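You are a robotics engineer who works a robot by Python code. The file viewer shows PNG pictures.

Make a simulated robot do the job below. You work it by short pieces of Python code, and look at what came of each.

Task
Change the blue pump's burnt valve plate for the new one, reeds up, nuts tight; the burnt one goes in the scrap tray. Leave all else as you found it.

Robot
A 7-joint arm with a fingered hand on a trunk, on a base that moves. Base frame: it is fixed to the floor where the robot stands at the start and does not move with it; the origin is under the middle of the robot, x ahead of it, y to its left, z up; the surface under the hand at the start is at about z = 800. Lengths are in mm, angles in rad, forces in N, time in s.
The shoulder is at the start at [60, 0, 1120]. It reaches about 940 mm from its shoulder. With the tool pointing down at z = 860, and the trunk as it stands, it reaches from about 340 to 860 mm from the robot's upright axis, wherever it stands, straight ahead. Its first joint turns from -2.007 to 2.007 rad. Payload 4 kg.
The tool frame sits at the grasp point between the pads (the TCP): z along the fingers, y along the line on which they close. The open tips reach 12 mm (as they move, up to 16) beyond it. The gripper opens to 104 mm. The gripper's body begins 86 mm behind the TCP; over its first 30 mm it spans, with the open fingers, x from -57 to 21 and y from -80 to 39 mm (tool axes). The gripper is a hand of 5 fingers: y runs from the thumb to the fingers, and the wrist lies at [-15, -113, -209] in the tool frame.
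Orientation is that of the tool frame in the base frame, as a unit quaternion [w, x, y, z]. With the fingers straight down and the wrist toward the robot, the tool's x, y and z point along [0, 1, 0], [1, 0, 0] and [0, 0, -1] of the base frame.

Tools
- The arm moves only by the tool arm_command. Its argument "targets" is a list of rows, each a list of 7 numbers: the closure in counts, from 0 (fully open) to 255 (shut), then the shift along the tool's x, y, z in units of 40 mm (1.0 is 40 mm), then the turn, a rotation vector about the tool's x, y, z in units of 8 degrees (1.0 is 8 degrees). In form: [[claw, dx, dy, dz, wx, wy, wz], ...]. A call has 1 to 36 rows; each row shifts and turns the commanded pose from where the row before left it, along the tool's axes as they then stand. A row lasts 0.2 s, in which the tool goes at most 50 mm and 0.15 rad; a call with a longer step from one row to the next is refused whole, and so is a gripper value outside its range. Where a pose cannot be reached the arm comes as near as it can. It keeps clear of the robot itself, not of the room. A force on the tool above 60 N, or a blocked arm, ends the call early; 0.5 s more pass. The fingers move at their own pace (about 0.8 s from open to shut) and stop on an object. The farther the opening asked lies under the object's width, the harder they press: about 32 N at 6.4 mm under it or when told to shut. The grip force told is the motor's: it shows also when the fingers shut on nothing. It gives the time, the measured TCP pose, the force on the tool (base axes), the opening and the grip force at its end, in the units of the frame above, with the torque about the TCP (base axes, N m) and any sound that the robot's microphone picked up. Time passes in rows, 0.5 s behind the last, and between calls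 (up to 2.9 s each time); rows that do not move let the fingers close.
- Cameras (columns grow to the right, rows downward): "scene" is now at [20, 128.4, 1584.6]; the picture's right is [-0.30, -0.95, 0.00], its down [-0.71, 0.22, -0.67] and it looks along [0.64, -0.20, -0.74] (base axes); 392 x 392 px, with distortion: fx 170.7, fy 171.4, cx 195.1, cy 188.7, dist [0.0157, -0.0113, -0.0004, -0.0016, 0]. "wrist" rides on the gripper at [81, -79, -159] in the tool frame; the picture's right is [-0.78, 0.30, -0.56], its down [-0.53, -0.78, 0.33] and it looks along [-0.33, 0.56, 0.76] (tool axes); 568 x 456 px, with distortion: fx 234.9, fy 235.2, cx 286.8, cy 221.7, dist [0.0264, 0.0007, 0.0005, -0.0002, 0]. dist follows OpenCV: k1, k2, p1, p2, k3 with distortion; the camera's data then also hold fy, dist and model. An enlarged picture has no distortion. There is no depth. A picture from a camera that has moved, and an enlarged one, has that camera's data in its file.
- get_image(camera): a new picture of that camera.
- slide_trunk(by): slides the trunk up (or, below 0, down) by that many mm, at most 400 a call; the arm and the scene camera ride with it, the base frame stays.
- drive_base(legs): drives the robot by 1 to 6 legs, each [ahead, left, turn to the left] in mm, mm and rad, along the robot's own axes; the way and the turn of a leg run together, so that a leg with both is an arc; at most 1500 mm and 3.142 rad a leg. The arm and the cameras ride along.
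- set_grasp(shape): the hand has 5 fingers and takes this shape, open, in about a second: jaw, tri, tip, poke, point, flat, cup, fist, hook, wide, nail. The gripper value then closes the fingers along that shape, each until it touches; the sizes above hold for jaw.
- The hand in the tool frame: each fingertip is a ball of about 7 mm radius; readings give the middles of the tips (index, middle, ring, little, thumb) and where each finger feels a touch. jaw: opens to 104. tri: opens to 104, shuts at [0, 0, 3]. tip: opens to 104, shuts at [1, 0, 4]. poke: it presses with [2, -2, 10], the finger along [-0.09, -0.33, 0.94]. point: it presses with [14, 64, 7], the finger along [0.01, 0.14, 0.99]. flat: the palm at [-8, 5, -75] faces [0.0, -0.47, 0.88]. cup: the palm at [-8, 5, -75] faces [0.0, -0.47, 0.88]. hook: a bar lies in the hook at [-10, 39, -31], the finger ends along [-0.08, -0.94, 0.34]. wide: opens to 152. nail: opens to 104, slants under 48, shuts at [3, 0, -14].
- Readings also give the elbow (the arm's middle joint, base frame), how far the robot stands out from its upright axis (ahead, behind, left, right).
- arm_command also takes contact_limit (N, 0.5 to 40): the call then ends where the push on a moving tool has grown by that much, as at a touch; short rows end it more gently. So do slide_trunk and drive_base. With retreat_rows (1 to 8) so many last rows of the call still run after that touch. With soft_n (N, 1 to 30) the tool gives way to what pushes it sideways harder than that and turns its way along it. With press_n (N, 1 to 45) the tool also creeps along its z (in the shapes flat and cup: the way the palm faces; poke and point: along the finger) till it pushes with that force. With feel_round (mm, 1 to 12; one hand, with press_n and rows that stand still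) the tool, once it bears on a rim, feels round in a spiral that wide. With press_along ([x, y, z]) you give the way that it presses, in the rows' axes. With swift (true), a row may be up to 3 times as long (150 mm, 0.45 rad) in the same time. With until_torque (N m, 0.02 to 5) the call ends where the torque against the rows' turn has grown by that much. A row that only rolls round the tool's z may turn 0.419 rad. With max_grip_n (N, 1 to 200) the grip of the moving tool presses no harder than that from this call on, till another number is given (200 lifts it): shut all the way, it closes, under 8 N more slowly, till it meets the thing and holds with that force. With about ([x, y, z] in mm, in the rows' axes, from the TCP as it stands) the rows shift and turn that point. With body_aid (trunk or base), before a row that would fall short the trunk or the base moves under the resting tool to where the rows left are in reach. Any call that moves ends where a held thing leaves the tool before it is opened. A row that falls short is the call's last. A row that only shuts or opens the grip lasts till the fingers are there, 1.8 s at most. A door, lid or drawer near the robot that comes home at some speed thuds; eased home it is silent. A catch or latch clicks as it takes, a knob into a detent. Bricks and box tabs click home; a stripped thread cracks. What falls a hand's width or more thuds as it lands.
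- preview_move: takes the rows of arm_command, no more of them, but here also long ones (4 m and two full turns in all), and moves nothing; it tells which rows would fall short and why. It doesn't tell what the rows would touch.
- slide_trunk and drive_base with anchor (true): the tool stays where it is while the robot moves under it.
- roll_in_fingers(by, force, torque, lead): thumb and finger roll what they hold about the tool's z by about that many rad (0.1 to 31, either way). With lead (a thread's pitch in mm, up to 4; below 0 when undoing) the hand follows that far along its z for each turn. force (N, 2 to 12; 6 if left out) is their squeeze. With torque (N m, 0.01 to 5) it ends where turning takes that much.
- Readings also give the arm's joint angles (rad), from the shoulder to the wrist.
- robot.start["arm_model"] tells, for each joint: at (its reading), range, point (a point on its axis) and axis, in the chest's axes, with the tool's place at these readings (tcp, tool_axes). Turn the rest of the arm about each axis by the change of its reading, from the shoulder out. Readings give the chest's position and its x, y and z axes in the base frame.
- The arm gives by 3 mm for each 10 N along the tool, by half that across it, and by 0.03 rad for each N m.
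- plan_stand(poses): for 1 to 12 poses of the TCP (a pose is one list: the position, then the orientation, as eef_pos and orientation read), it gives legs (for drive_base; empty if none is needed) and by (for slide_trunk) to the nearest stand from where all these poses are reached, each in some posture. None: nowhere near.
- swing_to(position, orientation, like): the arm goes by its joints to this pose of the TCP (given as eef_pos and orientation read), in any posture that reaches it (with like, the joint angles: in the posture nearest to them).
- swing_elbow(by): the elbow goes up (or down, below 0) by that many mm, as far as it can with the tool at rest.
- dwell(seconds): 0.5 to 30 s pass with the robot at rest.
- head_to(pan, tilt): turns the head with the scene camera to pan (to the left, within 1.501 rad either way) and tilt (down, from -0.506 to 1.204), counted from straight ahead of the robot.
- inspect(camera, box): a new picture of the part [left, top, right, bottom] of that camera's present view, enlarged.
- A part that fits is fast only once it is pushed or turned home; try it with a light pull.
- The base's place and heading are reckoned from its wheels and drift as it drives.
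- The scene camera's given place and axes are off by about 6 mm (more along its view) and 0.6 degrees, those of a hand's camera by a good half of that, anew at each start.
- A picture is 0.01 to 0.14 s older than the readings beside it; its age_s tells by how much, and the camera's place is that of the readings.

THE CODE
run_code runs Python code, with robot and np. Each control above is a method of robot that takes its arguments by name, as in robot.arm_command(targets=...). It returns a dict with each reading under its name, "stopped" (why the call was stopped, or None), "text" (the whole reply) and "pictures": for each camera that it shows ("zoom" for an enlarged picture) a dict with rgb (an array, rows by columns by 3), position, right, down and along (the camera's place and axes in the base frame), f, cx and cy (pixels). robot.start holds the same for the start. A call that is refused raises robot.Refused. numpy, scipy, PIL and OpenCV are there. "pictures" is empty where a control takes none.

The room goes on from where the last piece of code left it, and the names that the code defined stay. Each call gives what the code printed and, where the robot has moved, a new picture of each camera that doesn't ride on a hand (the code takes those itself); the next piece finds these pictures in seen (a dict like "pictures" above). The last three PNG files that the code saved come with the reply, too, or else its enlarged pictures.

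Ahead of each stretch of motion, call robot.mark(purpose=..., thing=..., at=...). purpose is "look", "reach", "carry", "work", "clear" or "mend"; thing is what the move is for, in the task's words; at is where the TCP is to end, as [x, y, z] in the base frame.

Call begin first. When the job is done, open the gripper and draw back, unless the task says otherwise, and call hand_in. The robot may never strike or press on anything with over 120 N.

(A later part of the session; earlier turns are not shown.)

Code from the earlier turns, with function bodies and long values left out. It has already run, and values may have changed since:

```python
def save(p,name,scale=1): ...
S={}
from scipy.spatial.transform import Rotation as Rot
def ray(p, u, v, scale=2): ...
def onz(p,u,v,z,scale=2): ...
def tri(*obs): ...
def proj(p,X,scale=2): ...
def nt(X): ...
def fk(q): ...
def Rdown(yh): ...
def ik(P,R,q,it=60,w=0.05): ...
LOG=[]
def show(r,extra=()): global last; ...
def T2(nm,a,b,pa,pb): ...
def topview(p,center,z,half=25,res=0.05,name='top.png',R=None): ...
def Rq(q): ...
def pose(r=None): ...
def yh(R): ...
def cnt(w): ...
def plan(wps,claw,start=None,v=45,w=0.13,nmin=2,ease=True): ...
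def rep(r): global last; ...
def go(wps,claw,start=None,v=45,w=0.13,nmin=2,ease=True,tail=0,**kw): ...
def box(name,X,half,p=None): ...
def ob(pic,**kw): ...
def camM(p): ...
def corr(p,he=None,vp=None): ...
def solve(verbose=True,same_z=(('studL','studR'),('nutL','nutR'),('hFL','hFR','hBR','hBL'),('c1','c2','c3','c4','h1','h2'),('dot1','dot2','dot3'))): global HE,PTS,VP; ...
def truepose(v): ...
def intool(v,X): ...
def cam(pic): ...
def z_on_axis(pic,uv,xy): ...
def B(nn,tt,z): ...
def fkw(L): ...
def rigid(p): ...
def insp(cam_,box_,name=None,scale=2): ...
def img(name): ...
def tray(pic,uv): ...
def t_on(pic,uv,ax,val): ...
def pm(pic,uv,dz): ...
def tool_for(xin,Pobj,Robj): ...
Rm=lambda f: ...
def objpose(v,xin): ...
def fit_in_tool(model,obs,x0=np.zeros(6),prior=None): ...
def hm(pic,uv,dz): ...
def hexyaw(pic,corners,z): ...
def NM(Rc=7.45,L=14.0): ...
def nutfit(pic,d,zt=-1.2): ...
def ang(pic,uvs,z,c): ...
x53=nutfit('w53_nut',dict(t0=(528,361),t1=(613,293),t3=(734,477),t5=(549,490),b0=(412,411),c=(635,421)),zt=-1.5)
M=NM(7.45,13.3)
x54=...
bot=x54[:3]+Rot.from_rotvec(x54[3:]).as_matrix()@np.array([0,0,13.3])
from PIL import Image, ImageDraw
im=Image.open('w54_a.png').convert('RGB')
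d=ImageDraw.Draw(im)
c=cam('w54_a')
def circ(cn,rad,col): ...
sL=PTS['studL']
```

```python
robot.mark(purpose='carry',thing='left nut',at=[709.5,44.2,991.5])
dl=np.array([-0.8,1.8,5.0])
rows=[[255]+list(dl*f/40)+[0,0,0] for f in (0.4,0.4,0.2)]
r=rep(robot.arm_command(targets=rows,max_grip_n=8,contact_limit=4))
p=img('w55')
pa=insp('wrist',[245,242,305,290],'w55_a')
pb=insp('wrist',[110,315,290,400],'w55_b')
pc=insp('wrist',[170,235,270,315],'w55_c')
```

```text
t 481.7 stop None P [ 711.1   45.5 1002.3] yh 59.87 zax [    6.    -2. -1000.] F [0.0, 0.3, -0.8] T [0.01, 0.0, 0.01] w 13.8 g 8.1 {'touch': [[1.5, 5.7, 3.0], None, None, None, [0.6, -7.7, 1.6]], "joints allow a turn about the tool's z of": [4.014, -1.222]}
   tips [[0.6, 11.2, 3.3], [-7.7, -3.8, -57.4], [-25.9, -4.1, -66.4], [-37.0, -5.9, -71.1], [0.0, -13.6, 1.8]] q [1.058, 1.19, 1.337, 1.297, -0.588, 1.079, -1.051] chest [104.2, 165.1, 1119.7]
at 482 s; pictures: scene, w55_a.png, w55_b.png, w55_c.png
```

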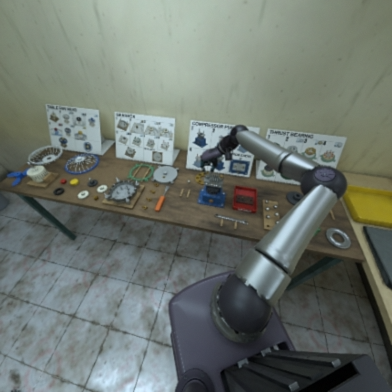

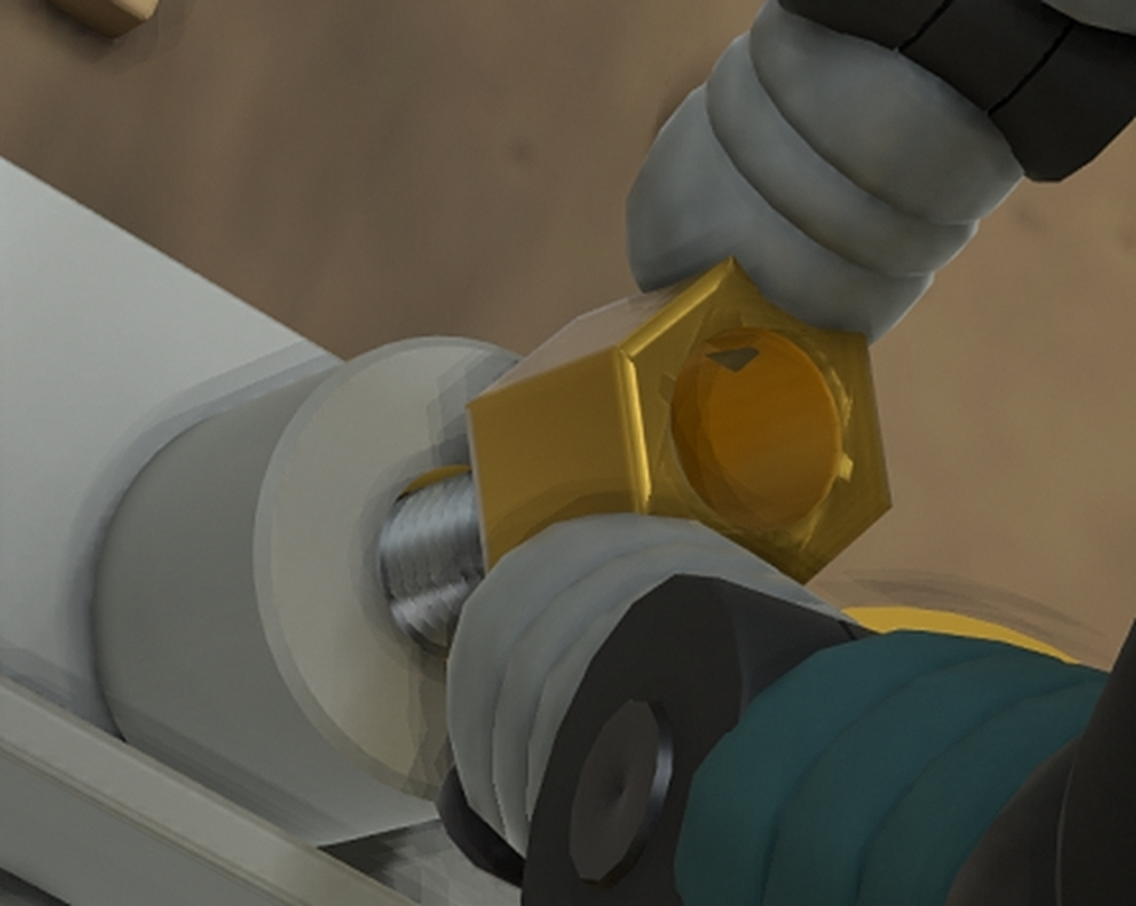

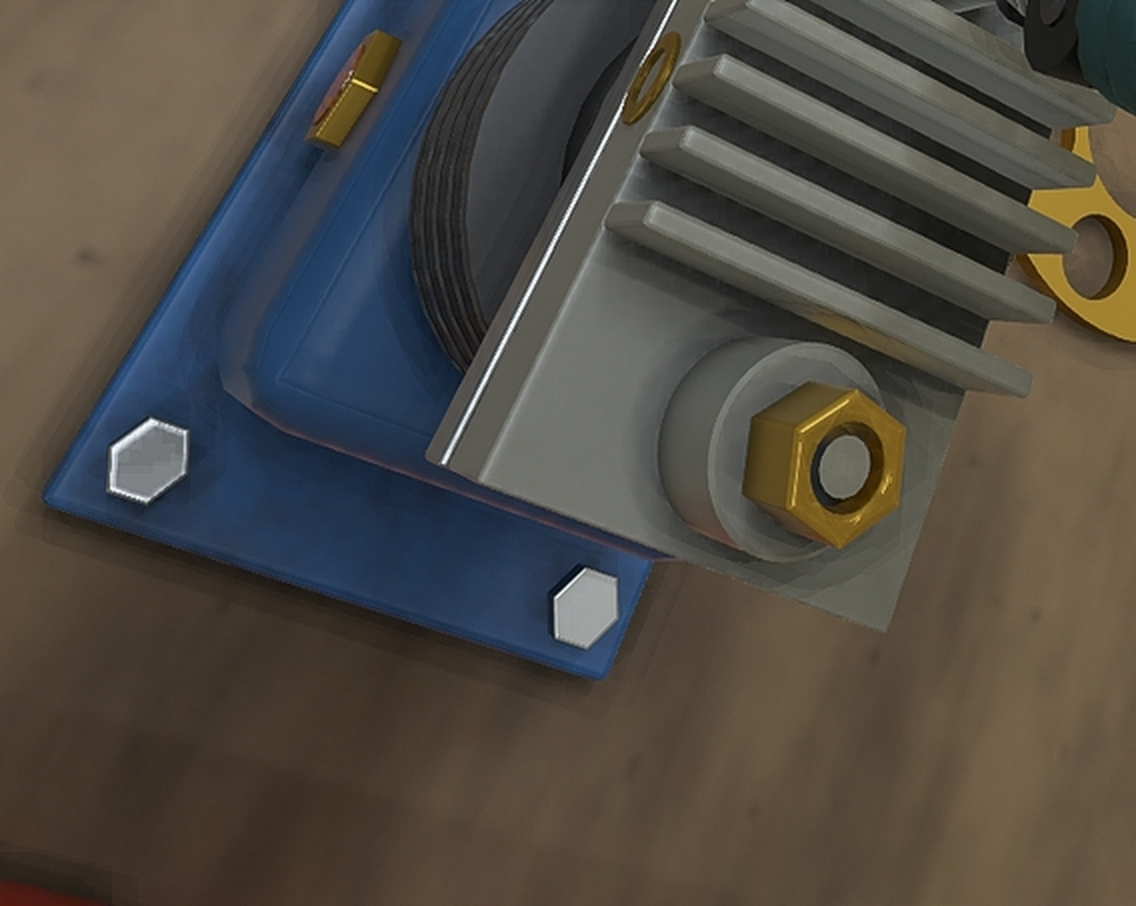

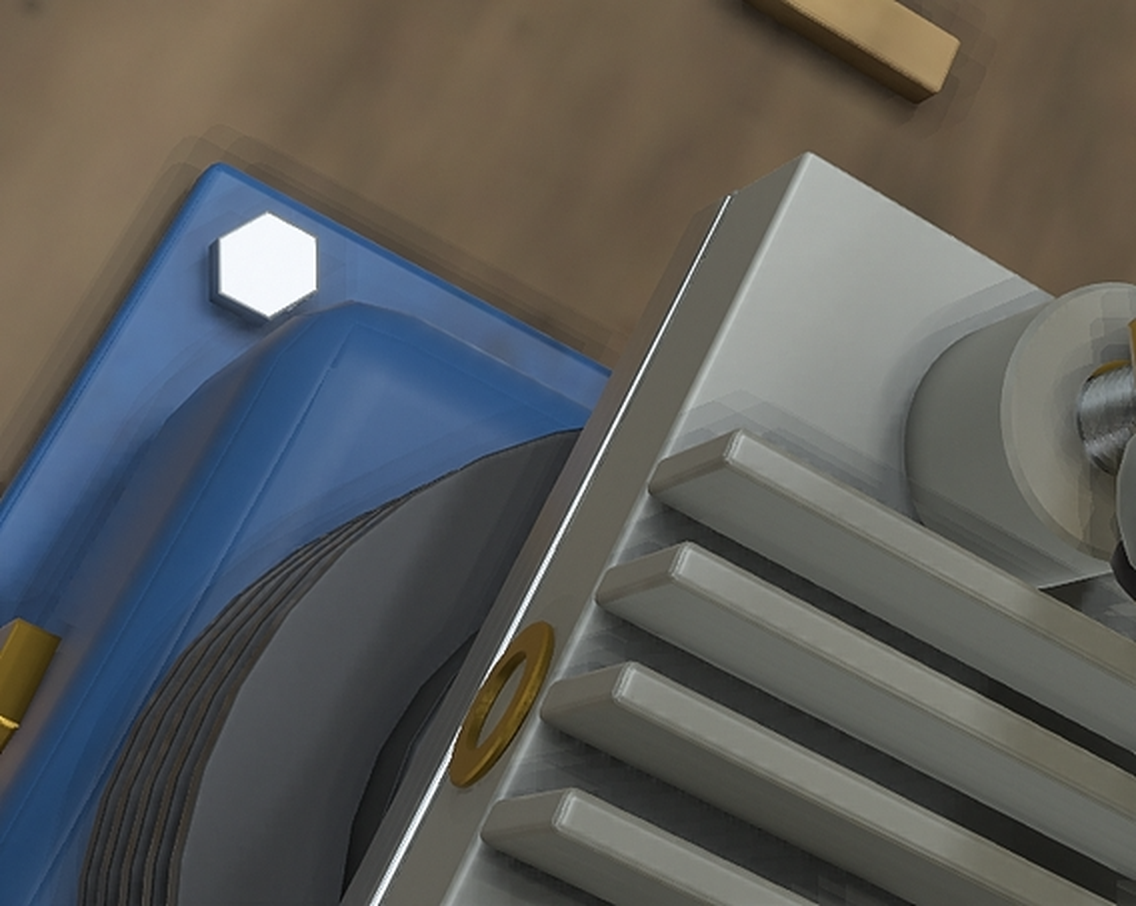

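```python
ob('w55_b',studR=(843,467),boltFR=(148,460),boltBR=(587,608),hFR2=(482,481),hBR2=(886,631))
ob('w55_c',boltFL=(267,265),hFL2=(808,154))
solve(False)
print(truepose('w55'))
print('studL in tool',intool('w55',PTS['studL']),intool('w54',PTS['studL']))
x55=nutfit('w55_a',dict(t0=(621,352),t1=(733,258),t2=(866,335),t3=(891,506),t5=(644,517),b0=(467,405),c=(757,430)),zt=-1.57)
bot=x55[:3]+Rot.from_rotvec(x55[3:]).as_matrix()@np.array([0,0,13.3]); print('bot',bot)
im=Image.open('w55_a.png').convert('RGB'); d=ImageDraw.Draw(im)
c=cam('w55_a'); sL=PTS['studL']
circ(sL,3.2,'red'); circ([sL[0],sL[1],977.9],4,'red'); circ([sL[0],sL[1],977.9],11,'lime'); circ([sL[0],sL[1],959.5],10.5,'lime')
Pt,Rt=truepose('w55'); nb=Pt+Rt@bot; print('nut bottom world',nb,sL)
circ([nb[0],nb[1],977.9],11,'cyan')
im.save('w55_o.png')
```

```text
cost 149.99348496974645 HE [ 0.35 -1.21 -1.52] [-7.48 -0.75 -0.21] sd [0.32 0.32 0.54] [1.17 0.91 1.41]
[(('hFLb', 'w0_pump'), [-0.2, -2.2]), (('hFL2', 'w42_pump'), [2.9, 1.4]), (('hFR2', 'w42_pump'), [3.3, -0.4]), (('hFR2', 'w43_pump'), [2.1, -0.3]), (('hFL2', 'w45_pump'), [-3.5, 2.7]), (('studL', 'w48_pump'), [0.3, 2.2]), (('hFL2', 'w49_pump'), [2.6, -2.6]), (('hBR2', 'w50_pump'), [-3.0, 0.4]), (('hFR2', 'w46_nut'), [0.1, 2.7]), (('studR', 'w54_b'), [0.5, -2.6]), (('studR', 'w55_b'), [0.4, -2.4]), (('hFR2', 'w55_b'), [0.3, 2.4]), (('hFRb', 'w1_pump'), [2.1, -1.4]), (('hFR', 'w8_pump'), [2.9, -2.2]), (('hFLb', 'w11_pump'), [2.3, -0.6]), (('c2', 'w5_all'), [0.1, 2.6])]
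(array([ 710.58,   45.83, 1002.  ]), array([[-0.87,  0.5 ,  0.01],
       [ 0.5 ,  0.87,  0.  ],
       [-0.  ,  0.  , -1.  ]]))
studL in tool [ 0.05 -2.13 12.31] [-0.69  1.72 19.41]
in tool [ 0.01 -0.24 -1.24] deg [ 0.05  0.11 -0.8 ] sd [0.14 0.13 0.26] [0.34 0.34 0.26] res [-1.  -3.2 -0.1 -0.6 -0.6  1.3 -0.5  0.3 -0.9  4.4 -0.1  0.3  3.3 -2.6 -0.3 -0.1  1.1]
bot [ 0.04 -0.26 12.06]
nut bottom world [710.49  45.63 989.94] [709.54  44.01 989.68]
at 482 s; pictures: w55_o.png
```

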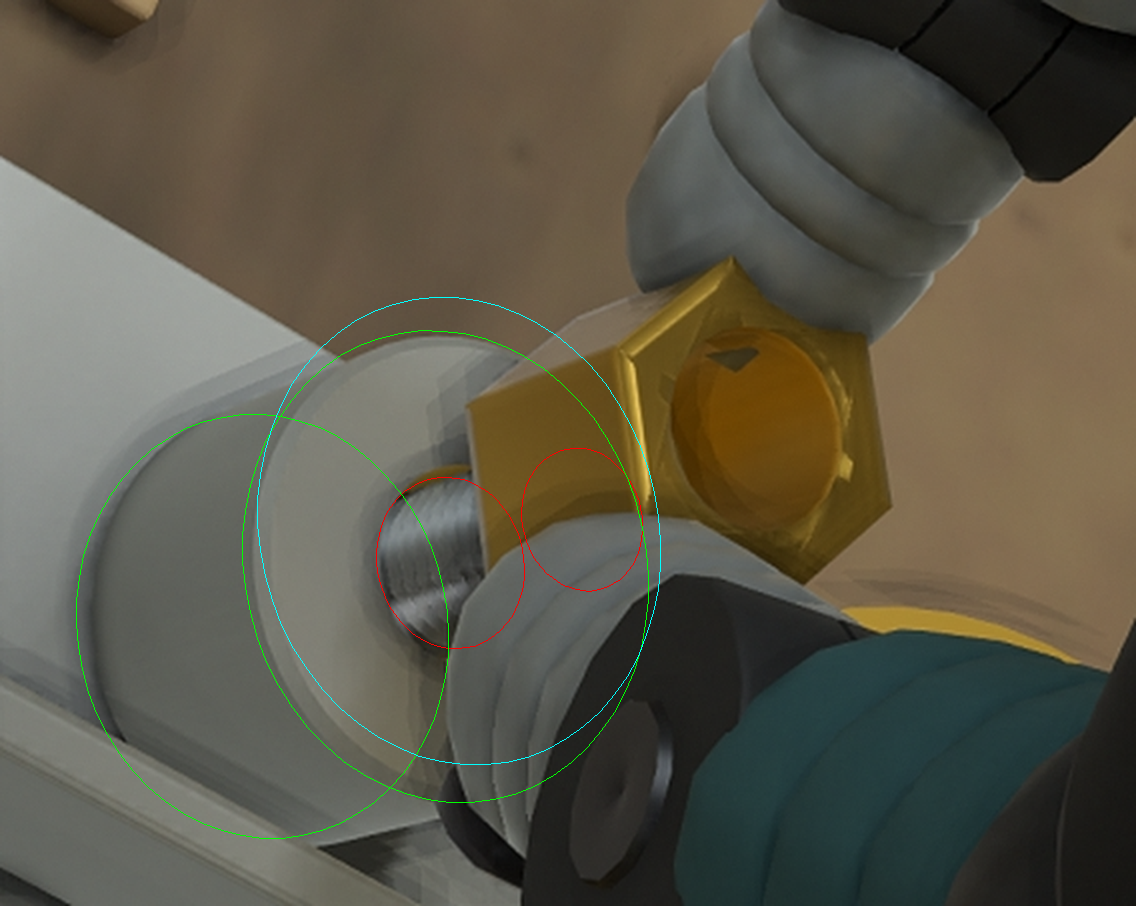

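```python
rows=[[255,0,-1.0/40,-0.2/40,0,0,0],[255,0,-0.9/40,0,0,0,0]]
r=rep(robot.arm_command(targets=rows,max_grip_n=8,contact_limit=4))
p=img('w56')
pa=insp('wrist',[245,242,305,290],'w56_a')
pb=insp('wrist',[110,315,290,400],'w56_b')
pc=insp('wrist',[170,235,270,315],'w56_c')
```

```text
t 482.5 stop None P [ 710.5   44.4 1003. ] yh 59.87 zax [    6.     0. -1000.] F [0.5, -0.7, 0.6] T [0.02, 0.03, 0.0] w 13.8 g 8.0 {'touch': [[1.2, 5.6, 2.7], None, None, None, [1.2, -6.2, 1.3]], "joints allow a turn about the tool's z of": [4.014, -1.222]}
   tips [[0.6, 11.2, 3.3], [-7.7, -3.8, -57.4], [-25.9, -4.1, -66.4], [-37.0, -5.9, -71.1], [0.0, -13.6, 1.8]] q [1.061, 1.192, 1.337, 1.293, -0.586, 1.082, -1.056] chest [104.2, 165.0, 1119.7]
at 482 s; pictures: scene, w56_a.png, w56_b.png, w56_c.png
```

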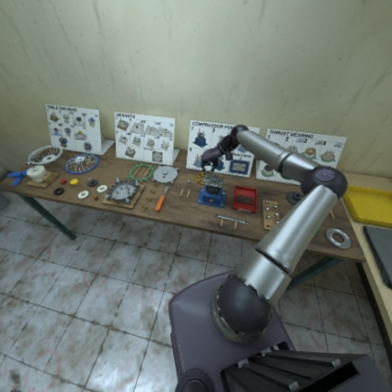

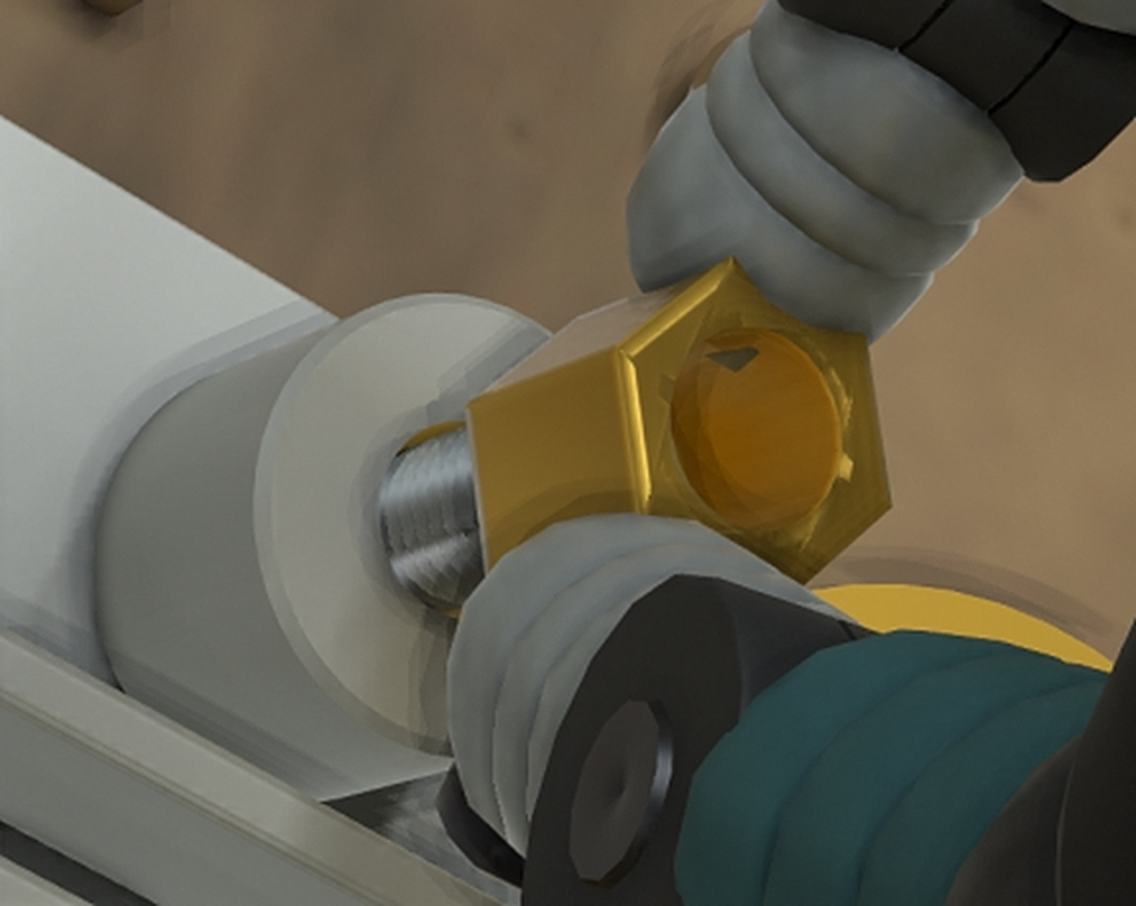

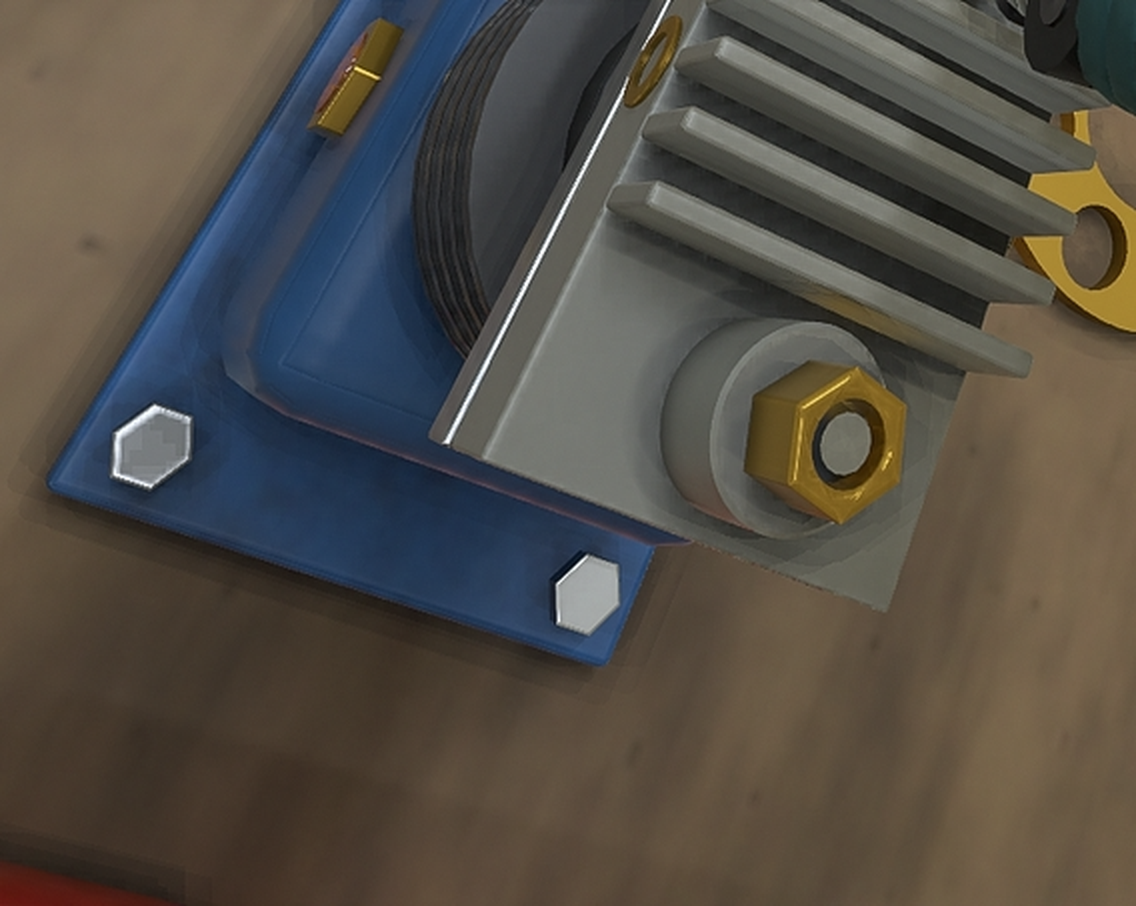

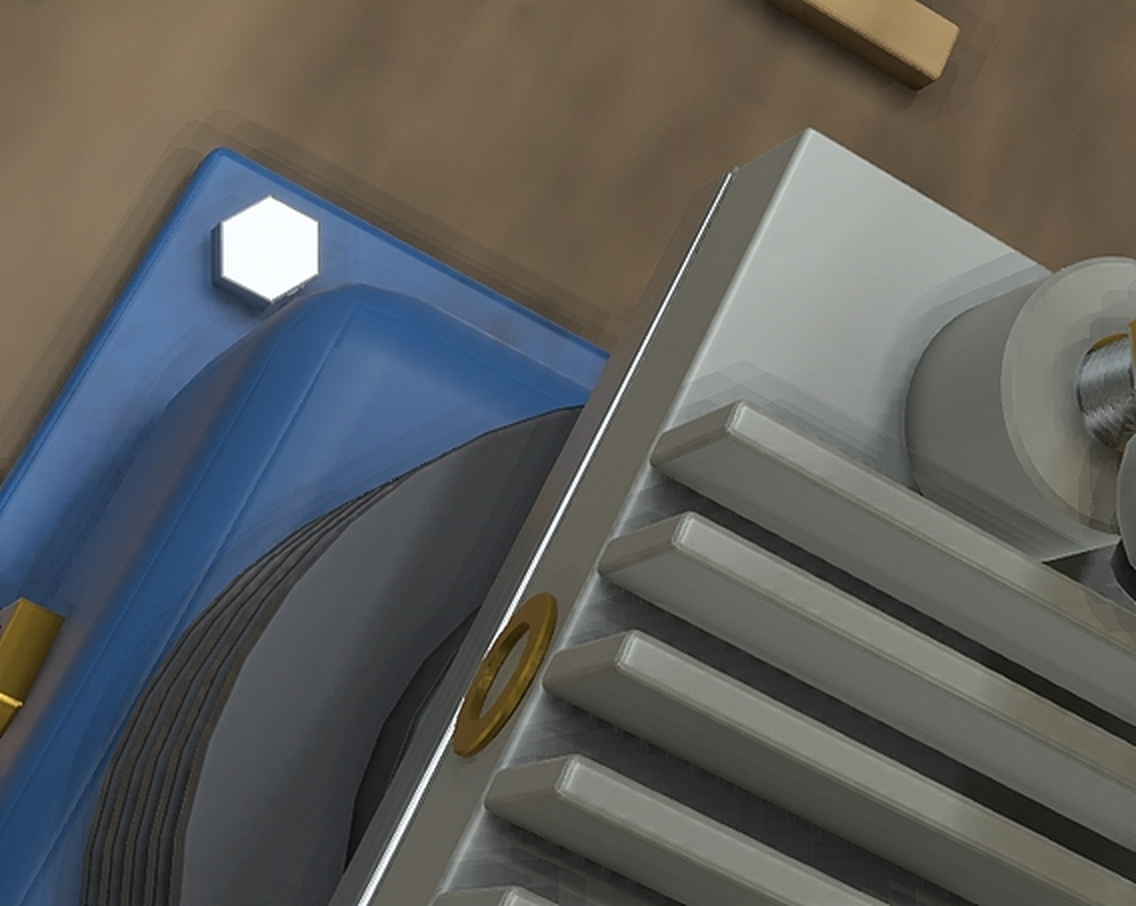

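```python
ob('w56_b',studR=(845,444),boltFR=(152,446),boltBR=(588,593),hFR2=(485,458),hBR2=(887,610))
ob('w56_c',boltFL=(270,249),hFL2=(809,129))
solve(False)
print(truepose('w56'))
print('studL in tool',intool('w56',PTS['studL']),'nut bottom',bot)
```

```text
cost 155.29635902414242 HE [ 0.35 -1.21 -1.57] [-7.46 -0.78 -0.3 ] sd [0.32 0.32 0.53] [1.16 0.9  1.4 ]
[(('hFLb', 'w0_pump'), [-0.2, -2.2]), (('hFL2', 'w42_pump'), [3.0, 1.3]), (('hFR2', 'w42_pump'), [3.1, -0.8]), (('hFR2', 'w43_pump'), [2.0, -0.8]), (('hFL2', 'w45_pump'), [-3.5, 3.1]), (('studL', 'w48_pump'), [0.3, 2.1]), (('hFL2', 'w49_pump'), [2.8, -2.3]), (('hBR2', 'w50_pump'), [-2.9, 0.5]), (('studR', 'w46_nut'), [-0.2, -2.2]), (('hFR2', 'w46_nut'), [0.2, 4.1]), (('studR', 'w56_b'), [-0.1, -2.2]), (('hFRb', 'w1_pump'), [2.1, -1.4]), (('hFR', 'w8_pump'), [2.9, -2.2]), (('hFLb', 'w11_pump'), [2.3, -0.6]), (('c2', 'w5_all'), [0.1, 2.6])]
(array([ 710.17,   43.75, 1002.29]), array([[-0.87,  0.5 ,  0.01],
       [ 0.5 ,  0.87,  0.  ],
       [-0.  ,  0.  , -1.  ]]))
studL in tool [ 0.74 -0.1  12.58] nut bottom [ 0.04 -0.26 12.06]
at 482 s; pictures: none, as the robot has not moved
```

```python
rows=[[255,0.35/40,0,1.2/40,0,0,0]]+[[255,0,0,1.6/40,0,0,0]]*7
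r=rep(robot.arm_command(targets=rows,max_grip_n=8,contact_limit=3))
p=img('w57')
pa=insp('wrist',[245,242,305,290],'w57_a')
pb=insp('wrist',[110,325,290,410],'w57_b')
```

```text
t 484.9 stop stopped in row 8: the force on the tool changed by as much as was asked; the commanded pose now lies on the row's line, as far along as the tool got P [710.6  43.8 991.9] yh 59.87 zax [    4.     1. -1000.] F [-1.3, -0.6, 0.9] T [0.0, 0.0, 0.0] w 13.1 g 7.8 {'touch': [[0.7, 6.2, 3.3], None, None, None, [1.3, -7.1, 1.7]], "joints allow a turn about the tool's z of": [4.014, -1.222], 'stopped in row 8': "the force on the tool changed by as much as was asked; the commanded pose now lies on the row's line, as far along as the tool got"}
   tips [[1.2, 10.6, 3.2], [-7.7, -3.8, -57.4], [-25.9, -4.1, -66.4], [-37.0, -5.9, -71.1], [0.5, -11.6, 1.3]] q [1.059, 1.203, 1.325, 1.299, -0.592, 1.068, -1.063] chest [104.0, 165.1, 1119.6]
at 485 s; pictures: scene, w57.png, w57_a.png, w57_b.png
```

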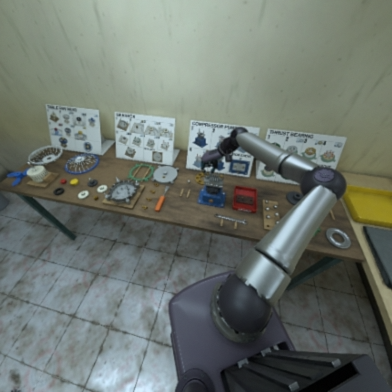

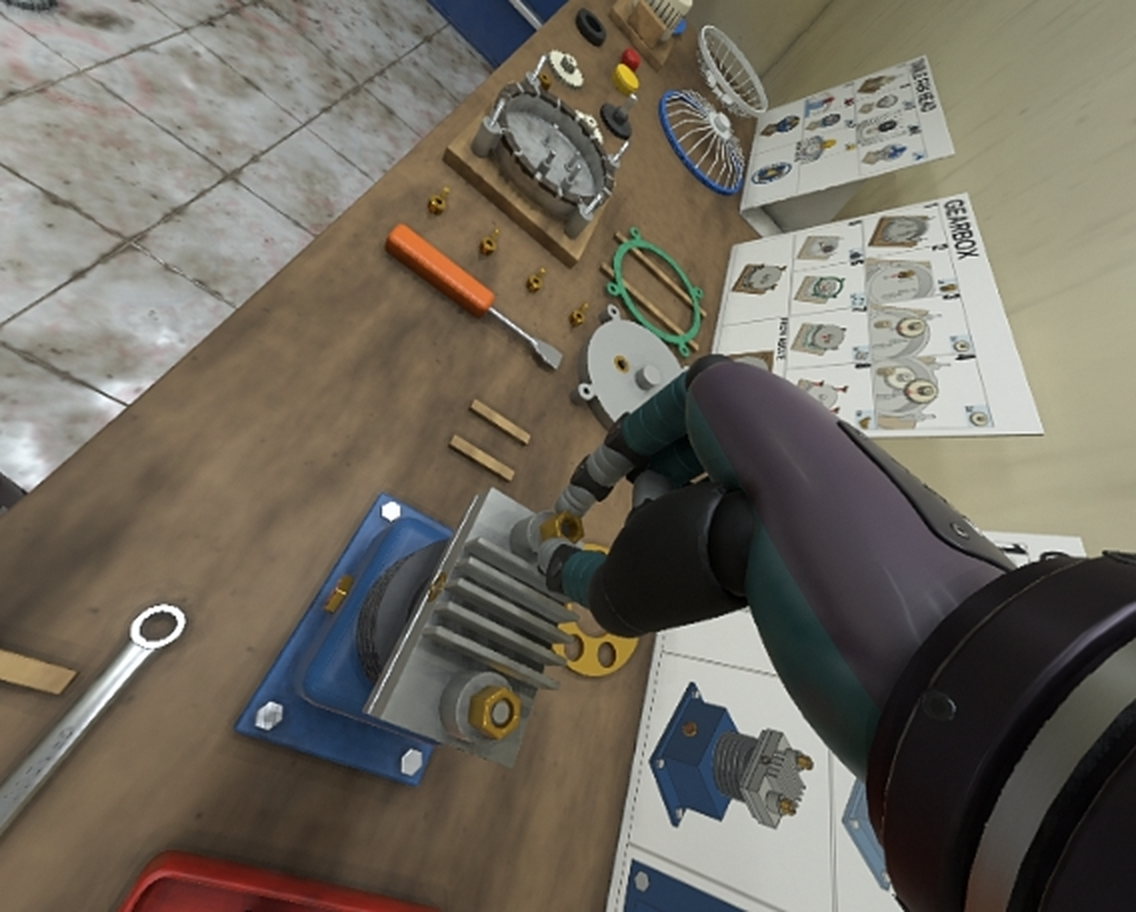

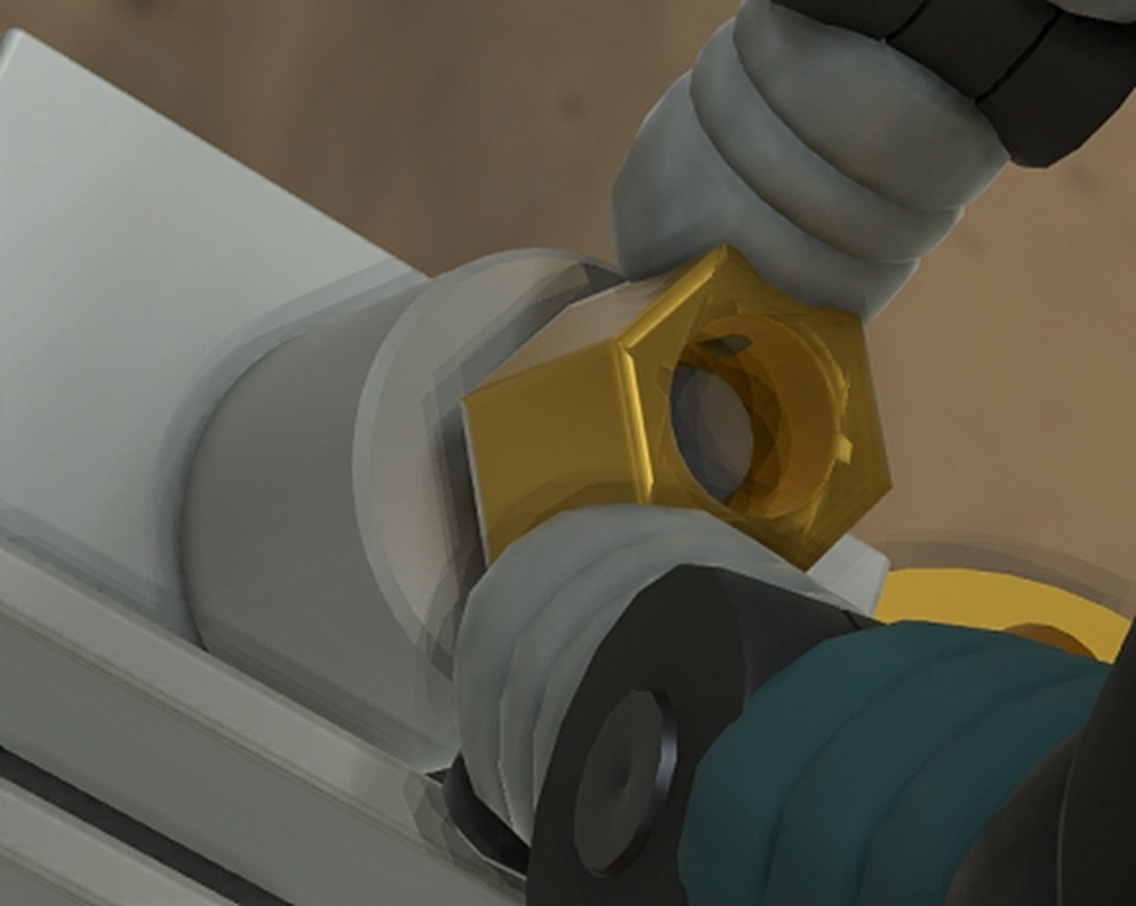

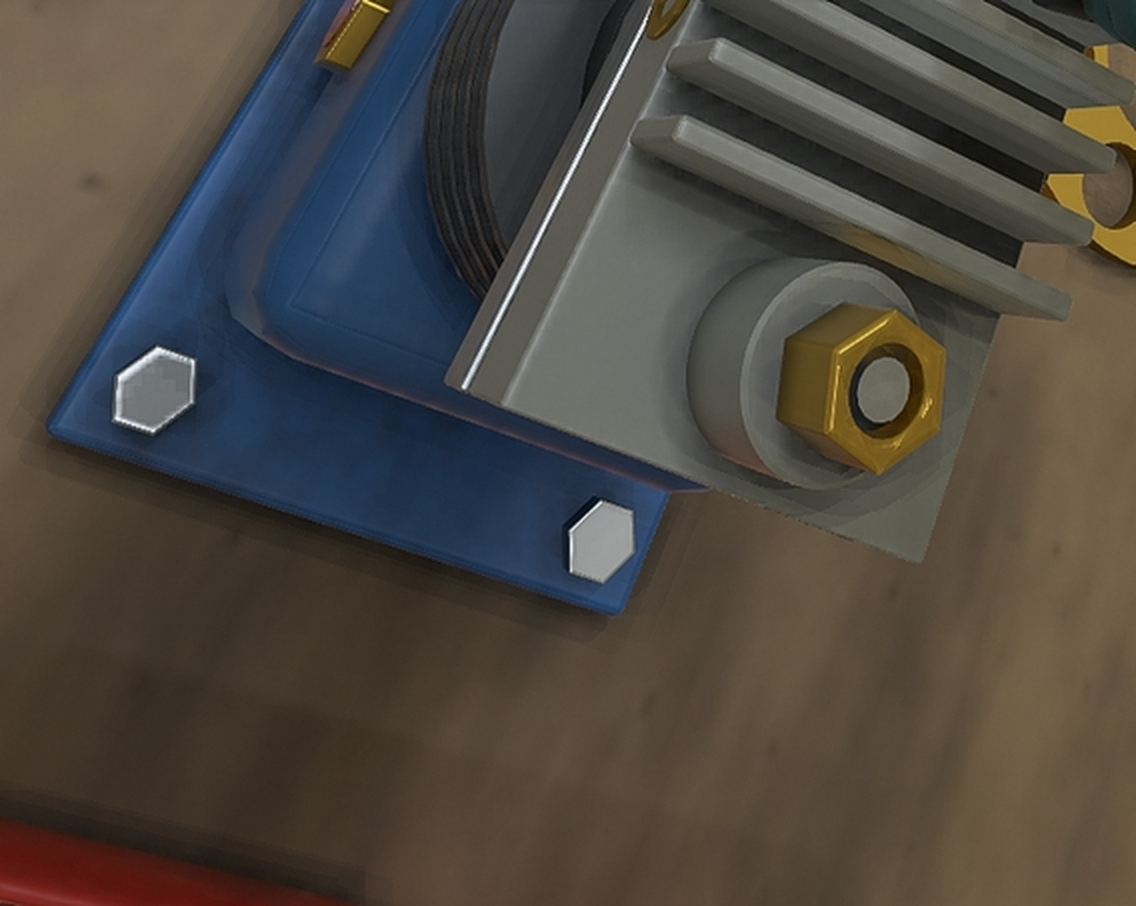

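```python
ob('w57_b',studR=(883,390),boltFR=(154,391),boltBR=(602,540),hFR2=(504,404),hBR2=(921,562))
solve(False)
x57=nutfit('w57_a',dict(t0=(618,343),t1=(725,245),t2=(860,315),t3=(892,486),t5=(648,508),b0=(463,400),c=(756,417)),zt=-1.9)
Pt,Rt=truepose('w57'); print(Pt,yh(Rt),'nut top',Pt+Rt@x57[:3], 'stud in tool',intool('w57',PTS['studL']))
print('z on axis',z_on_axis('w57_a',(756,417),PTS['studL'][:2]))
print(hexyaw('w57_a',[(618,343),(725,245),(860,315),(892,486),(808,572),(648,508)],993.8))
print(hexyaw('w57_b',[(833,347),(893,310),(945,348),(939,430),(880,473),(829,432)],990.7))
for L in LOG:
    if 'roll' in L.get('text','').lower() and ('rolled' in L['text'] or 'stroke' in L['text']):
        print(L['clock'],L['eef_pos'],L['stopped'],{k:v for k,v in L.items() if 'roll' in k or 'stroke' in k}); 
        print('   ',[l for l in L['text'].split('\n') if 'roll' in l or 'stroke' in l])
```

```text
cost 159.11348136738766 HE [ 0.33 -1.26 -1.61] [-7.58 -0.72 -0.32] sd [0.32 0.31 0.53] [1.14 0.89 1.37]
[(('hFLb', 'w0_pump'), [-0.2, -2.2]), (('boltFR', 'w35_pump'), [0.4, -2.0]), (('hFL2', 'w42_pump'), [3.0, 1.3]), (('hFR2', 'w42_pump'), [3.1, -1.2]), (('hFL2', 'w45_pump'), [-3.5, 3.3]), (('studL', 'w48_pump'), [0.3, 2.2]), (('hFL2', 'w49_pump'), [2.8, -2.2]), (('hBR2', 'w50_pump'), [-2.8, 0.6]), (('studR', 'w46_nut'), [-0.2, -2.7]), (('hFR2', 'w46_nut'), [0.2, 5.2]), (('hFRb', 'w1_pump'), [2.1, -1.4]), (('hFR', 'w8_pump'), [2.8, -2.2]), (('hFLb', 'w11_pump'), [2.3, -0.6]), (('c2', 'w5_all'), [0.1, 2.6]), (('s2a', 'w0_span'), [-0.3, -2.0])]
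in tool [ 0.46  0.16 -1.56] deg [ 0.7   0.14 -3.15] sd [0.13 0.13 0.26] [0.34 0.34 0.26] res [-1.1 -2.6  0.1 -0.9 -0.3  1.8 -0.6  0.1 -1.   4.5 -0.3  0.4  3.3 -3.5 -0.2  0.1  1.1]
[710.52  43.57 992.51] 59.90849399381429 nut top [710.19  43.94 994.08] stud in tool [ 1.06 -0.07  2.77]
z on axis (np.float64(994.4140280770134), np.float64(0.3791148184766303))
(array([710.34,  44.04, 993.8 ]), np.float64(-25.108001844975757), array([7.49, 7.27, 7.24, 7.34, 7.1 , 7.43]))
(array([675.76, -15.01, 990.7 ]), np.float64(18.404735590332923), array([7.63, 7.29, 7.4 , 7.46, 7.41, 7.08]))
20.7 [675.5, -13.3, 990.3] None {'fingers rolled': -3.491, 'strokes': 2}
    ['fingers rolled: -3.491', 'strokes: 2']
90.8 [676.8, -14.6, 993.0] None {'fingers rolled': -12.217, 'strokes': 5}
    ['fingers rolled: -12.217', 'strokes: 5']
110.4 [677.2, -14.8, 998.4] it has come off its thread and is still held {'fingers rolled': -3.491, 'strokes': 2}
    ['fingers rolled: -3.491', 'strokes: 2']
188.2 [710.7, 45.1, 994.9] None {'fingers rolled': -9.25, 'strokes': 6}
    ['fingers rolled: -9.25', 'strokes: 6']
261.3 [709.6, 42.8, 992.7] None {'fingers rolled': -9.425, 'strokes': 7}
    ['fingers rolled: -9.425', 'strokes: 7']
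277.1 [712.0, 42.2, 999.3] it has come off its thread and is still held {'fingers rolled': -2.094, 'strokes': 2}
    ['fingers rolled: -2.094', 'strokes: 2']
450.5 [653.9, -32.1, 981.2] it turns too hard, or the strokes slip, at about 0.08 N m {'fingers rolled': 20.071, 'strokes': 24}
    ['fingers rolled: 20.071', 'strokes: 24', 'stopped: it turns too hard, or the strokes slip, at about 0.08 N m']
at 485 s; pictures: none, as the robot has not moved
```

```python
robot.mark(purpose='work',thing='left nut',at=[709.8,44.0,988.3])
r=rep(robot.roll_in_fingers(by=18.0,force=8,lead=1.25))
print(r['text'][-600:])
p=img('w58')
pa=insp('wrist',[245,242,305,290],'w58_a')
```

```text
t 526.8 stop it turns too hard, or the strokes slip, at about 0.10 N m P [710.9  43.1 989.5] yh 59.87 zax [    6.    -2. -1000.] F [1.1, 0.6, 0.4] T [0.0, 0.01, -0.02] w 22.6 g 0.0 {'fingers rolled': 17.767, 'strokes': 21}
   tips [[5.1, 16.3, 4.5], [-8.6, -3.6, -51.5], [-24.6, -5.5, -58.9], [-36.6, -7.0, -65.5], [-2.1, -16.2, 1.2]] q [1.061, 1.208, 1.321, 1.304, -0.593, 1.059, -1.063] chest [104.3, 165.1, 1119.7]
fingertips: [[5.1, 16.3, 4.5], [-8.6, -3.6, -51.5], [-24.6, -5.5, -58.9], [-36.6, -7.0, -65.5], [-2.1, -16.2, 1.2]]
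joint angles: [1.061, 1.208, 1.321, 1.304, -0.593, 1.059, -1.063]
elbow: [320.8, -118.5, 1242.9]
trunk travel left (down, up): [-700.0, 290.0]
robot x, y, heading: [101.1, 168.8, -0.002]
stands out: [674.0, 276.0, 276.0, 363.0]
chest position: [104.3, 165.1, 1119.7]
chest axes: [[1.0, -0.0024, -0.0016], [0.0024, 1.0, 0.0006], [0.0016, -0.0006, 1.0]]
head pan, tilt: [-0.305, 0.84]
fingers rolled: 17.767
strokes: 21
stopped: it turns too hard, or the strokes slip, at about 0.10 N m
at 527 s; pictures: scene, w58.png, w58_a.png
```

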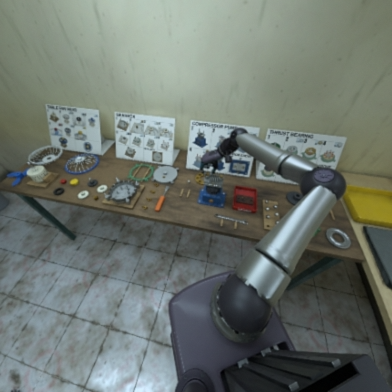

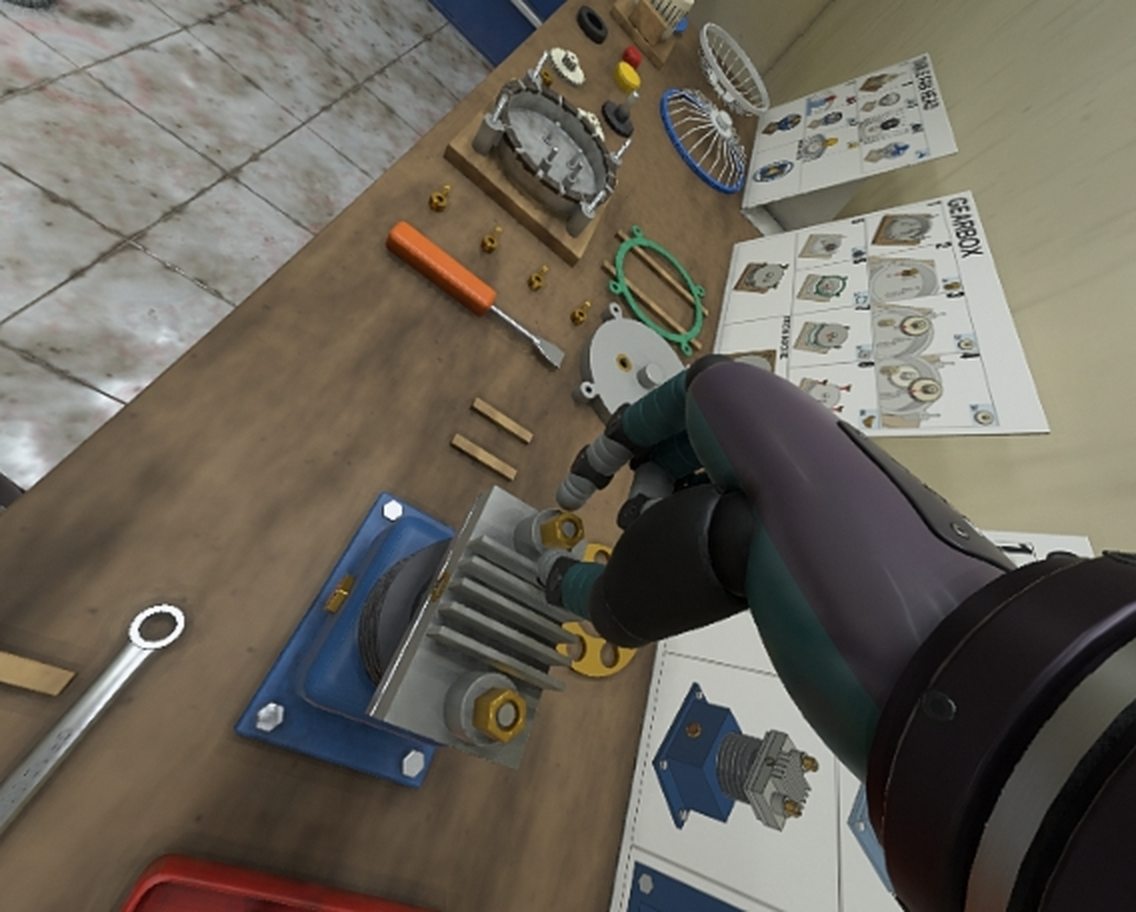

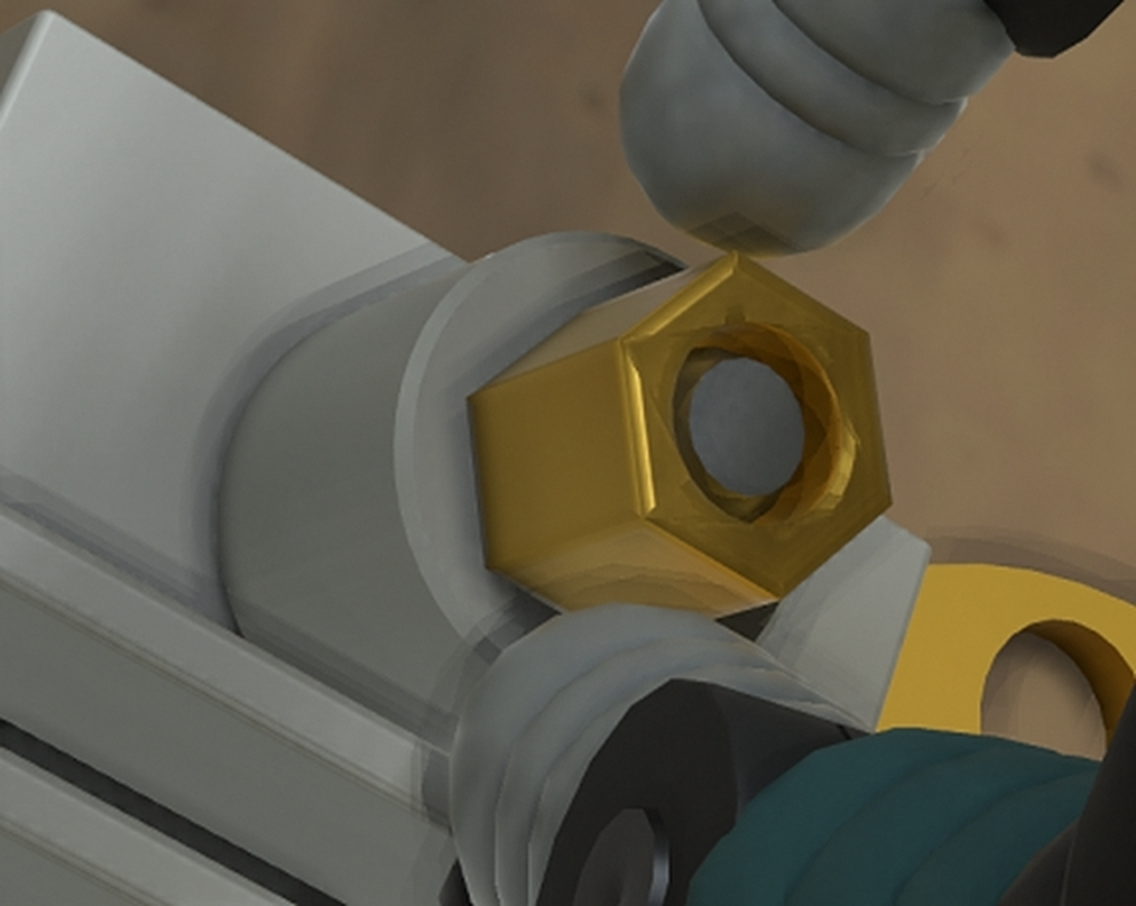

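```python
pb=insp('wrist',[110,325,290,410],'w58_b')
x58=nutfit('w58_a',dict(t0=(619,340),t1=(737,250),t2=(867,333),t3=(891,503),t4=(779,600),t5=(644,518),b0=(468,398),b5=(486,567),c=(755,424)),zt=-1.6)
for L in LOG[-24:]:
    print(L['clock'],L['eef_pos'],round(yh(Rq(L['orientation'])),1),L['contact_force'],L['ft_torque'],L['width'],L['grip_force'],L['fingertips'][0],L['fingertips'][4])
```

```text
in tool [ 0.34 -0.28 -1.69] deg [-0.38  0.05 -0.27] sd [0.13 0.12 0.25] [0.28 0.29 0.25] res [ 0.3  0.8 -1.7  1.4 -0.2  0.3 -0.6  0.4  0.1 -0.8 -2.2 -0.  -0.3 -0.1  0.  -0.4  4.5 -1.5 -0.2 -0.1 -0.3]
358.8 [693.9, 15.6, 954.3] -29.1 [0.7, 0.3, 0.6] [-0.06, 0.02, 0.0] 70.9 0.1 [7.7, 43.1, 3.9] [-0.3, -44.5, 3.3]
361.9 [586.2, 99.7, 851.0] -0.2 [0.6, 0.2, -0.3] [0.0, -0.02, 0.02] 70.7 0.1 [7.7, 43.1, 3.9] [-0.3, -44.5, 3.3]
362.8 [585.8, 99.7, 850.8] -0.2 [-0.1, 0.3, 0.1] [0.02, -0.03, 0.01] 98.1 0.1 [-0.4, 57.4, 1.8] [-0.4, -60.0, 0.9]
364.6 [588.4, 100.1, 812.4] 1.9 [0.0, 0.5, 0.1] [0.01, -0.02, 0.0] 22.3 0.0 [0.5, 17.9, 3.7] [-0.3, -19.1, 2.7]
366.0 [587.8, 100.4, 812.5] 1.9 [-0.5, 0.4, 0.3] [-0.02, 0.01, -0.03] 17.7 7.8 [0.1, 12.2, 2.8] [-0.5, -11.5, 1.9]
369.2 [673.7, -16.7, 1008.0] 60.0 [0.2, 0.4, 0.7] [0.0, -0.03, 0.0] 17.0 7.3 [0.1, 12.2, 2.8] [-0.5, -11.5, 1.9]
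371.1 [678.2, -14.9, 1000.3] 60.1 [-0.3, -0.1, -0.2] [-0.02, 0.01, -0.03] 17.0 7.7 [0.1, 12.2, 2.8] [-0.5, -11.5, 1.9]
373.6 [676.4, -16.1, 991.3] 60.1 [0.0, -0.1, 0.8] [0.04, 0.02, -0.02] 15.3 8.2 [0.7, 10.9, 3.2] [0.1, -12.6, 1.9]
450.5 [653.9, -32.1, 981.2] -117.1 [-10.6, -1.7, 1.4] [0.02, -0.02, 0.14] 22.2 0.1 [-0.3, 18.5, 4.2] [-1.1, -19.0, 2.9]
454.2 [678.6, -15.4, 987.3] -107.2 [-0.1, 0.2, -0.7] [0.0, 0.02, 0.02] 29.0 0.0 [0.0, 20.6, 3.8] [0.9, -22.1, 2.3]
455.1 [675.3, -15.8, 990.2] -107.2 [-0.4, 0.5, 0.2] [-0.01, 0.0, 0.01] 20.0 0.0 [0.7, 14.1, 3.5] [0.2, -14.9, 1.7]
457.1 [674.7, -15.8, 987.2] -107.2 [0.3, 0.6, 0.3] [-0.06, 0.03, -0.03] 4.1 30.0 [1.7, 9.9, 4.1] [-0.4, -10.4, 2.5]
460.0 [675.4, -16.0, 987.1] -131.1 [3.7, -1.3, -0.8] [-0.06, 0.03, 0.07] 3.3 30.3 [1.9, 9.2, 4.4] [-3.7, -11.0, 3.6]
463.2 [675.0, -16.6, 987.5] -147.0 [-1.0, 0.8, 0.2] [-0.05, 0.01, 0.16] 3.2 31.8 [0.0, 9.0, 4.0] [-1.7, -12.1, 2.5]
464.2 [674.9, -16.4, 987.5] -147.0 [-1.0, 0.7, -0.5] [0.0, 0.02, 0.17] 3.2 31.9 [0.0, 9.0, 4.0] [-0.7, -12.4, 2.8]
466.9 [674.8, -16.5, 987.4] -158.8 [0.5, 0.9, 1.1] [-0.05, 0.04, 0.2] 3.2 31.8 [1.6, 9.0, 3.7] [-3.5, -10.8, 1.7]
468.6 [674.8, -16.5, 986.9] -159.2 [1.2, 0.2, -0.6] [-0.01, -0.01, 0.0] 30.3 0.1 [-0.9, 21.4, 3.6] [-0.4, -21.2, 2.6]
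474.4 [610.8, 132.7, 817.8] 1.1 [0.7, 0.1, -0.2] [0.0, 0.02, -0.02] 24.1 0.1 [0.0, 20.1, 4.1] [0.1, -20.1, 3.4]
476.4 [610.2, 133.7, 811.0] 1.5 [0.1, 0.5, 0.5] [0.02, 0.02, -0.01] 15.3 8.3 [0.6, 11.2, 3.3] [0.0, -13.6, 1.8]
479.9 [708.9, 42.5, 1008.5] 60.0 [-0.2, 0.5, 0.5] [0.02, -0.02, -0.03] 13.8 7.6 [0.6, 11.2, 3.3] [0.0, -13.6, 1.8]
481.7 [711.1, 45.5, 1002.3] 59.9 [0.0, 0.3, -0.8] [0.01, 0.0, 0.01] 13.8 8.1 [0.6, 11.2, 3.3] [0.0, -13.6, 1.8]
482.5 [710.5, 44.4, 1003.0] 59.9 [0.5, -0.7, 0.6] [0.02, 0.03, 0.0] 13.8 8.0 [0.6, 11.2, 3.3] [0.0, -13.6, 1.8]
484.9 [710.6, 43.8, 991.9] 59.9 [-1.3, -0.6, 0.9] [0.0, 0.0, 0.0] 13.1 7.8 [1.2, 10.6, 3.2] [0.5, -11.6, 1.3]
526.8 [710.9, 43.1, 989.5] 59.9 [1.1, 0.6, 0.4] [0.0, 0.01, -0.02] 22.6 0.0 [5.1, 16.3, 4.5] [-2.1, -16.2, 1.2]
at 527 s; pictures: w58_b.png
```

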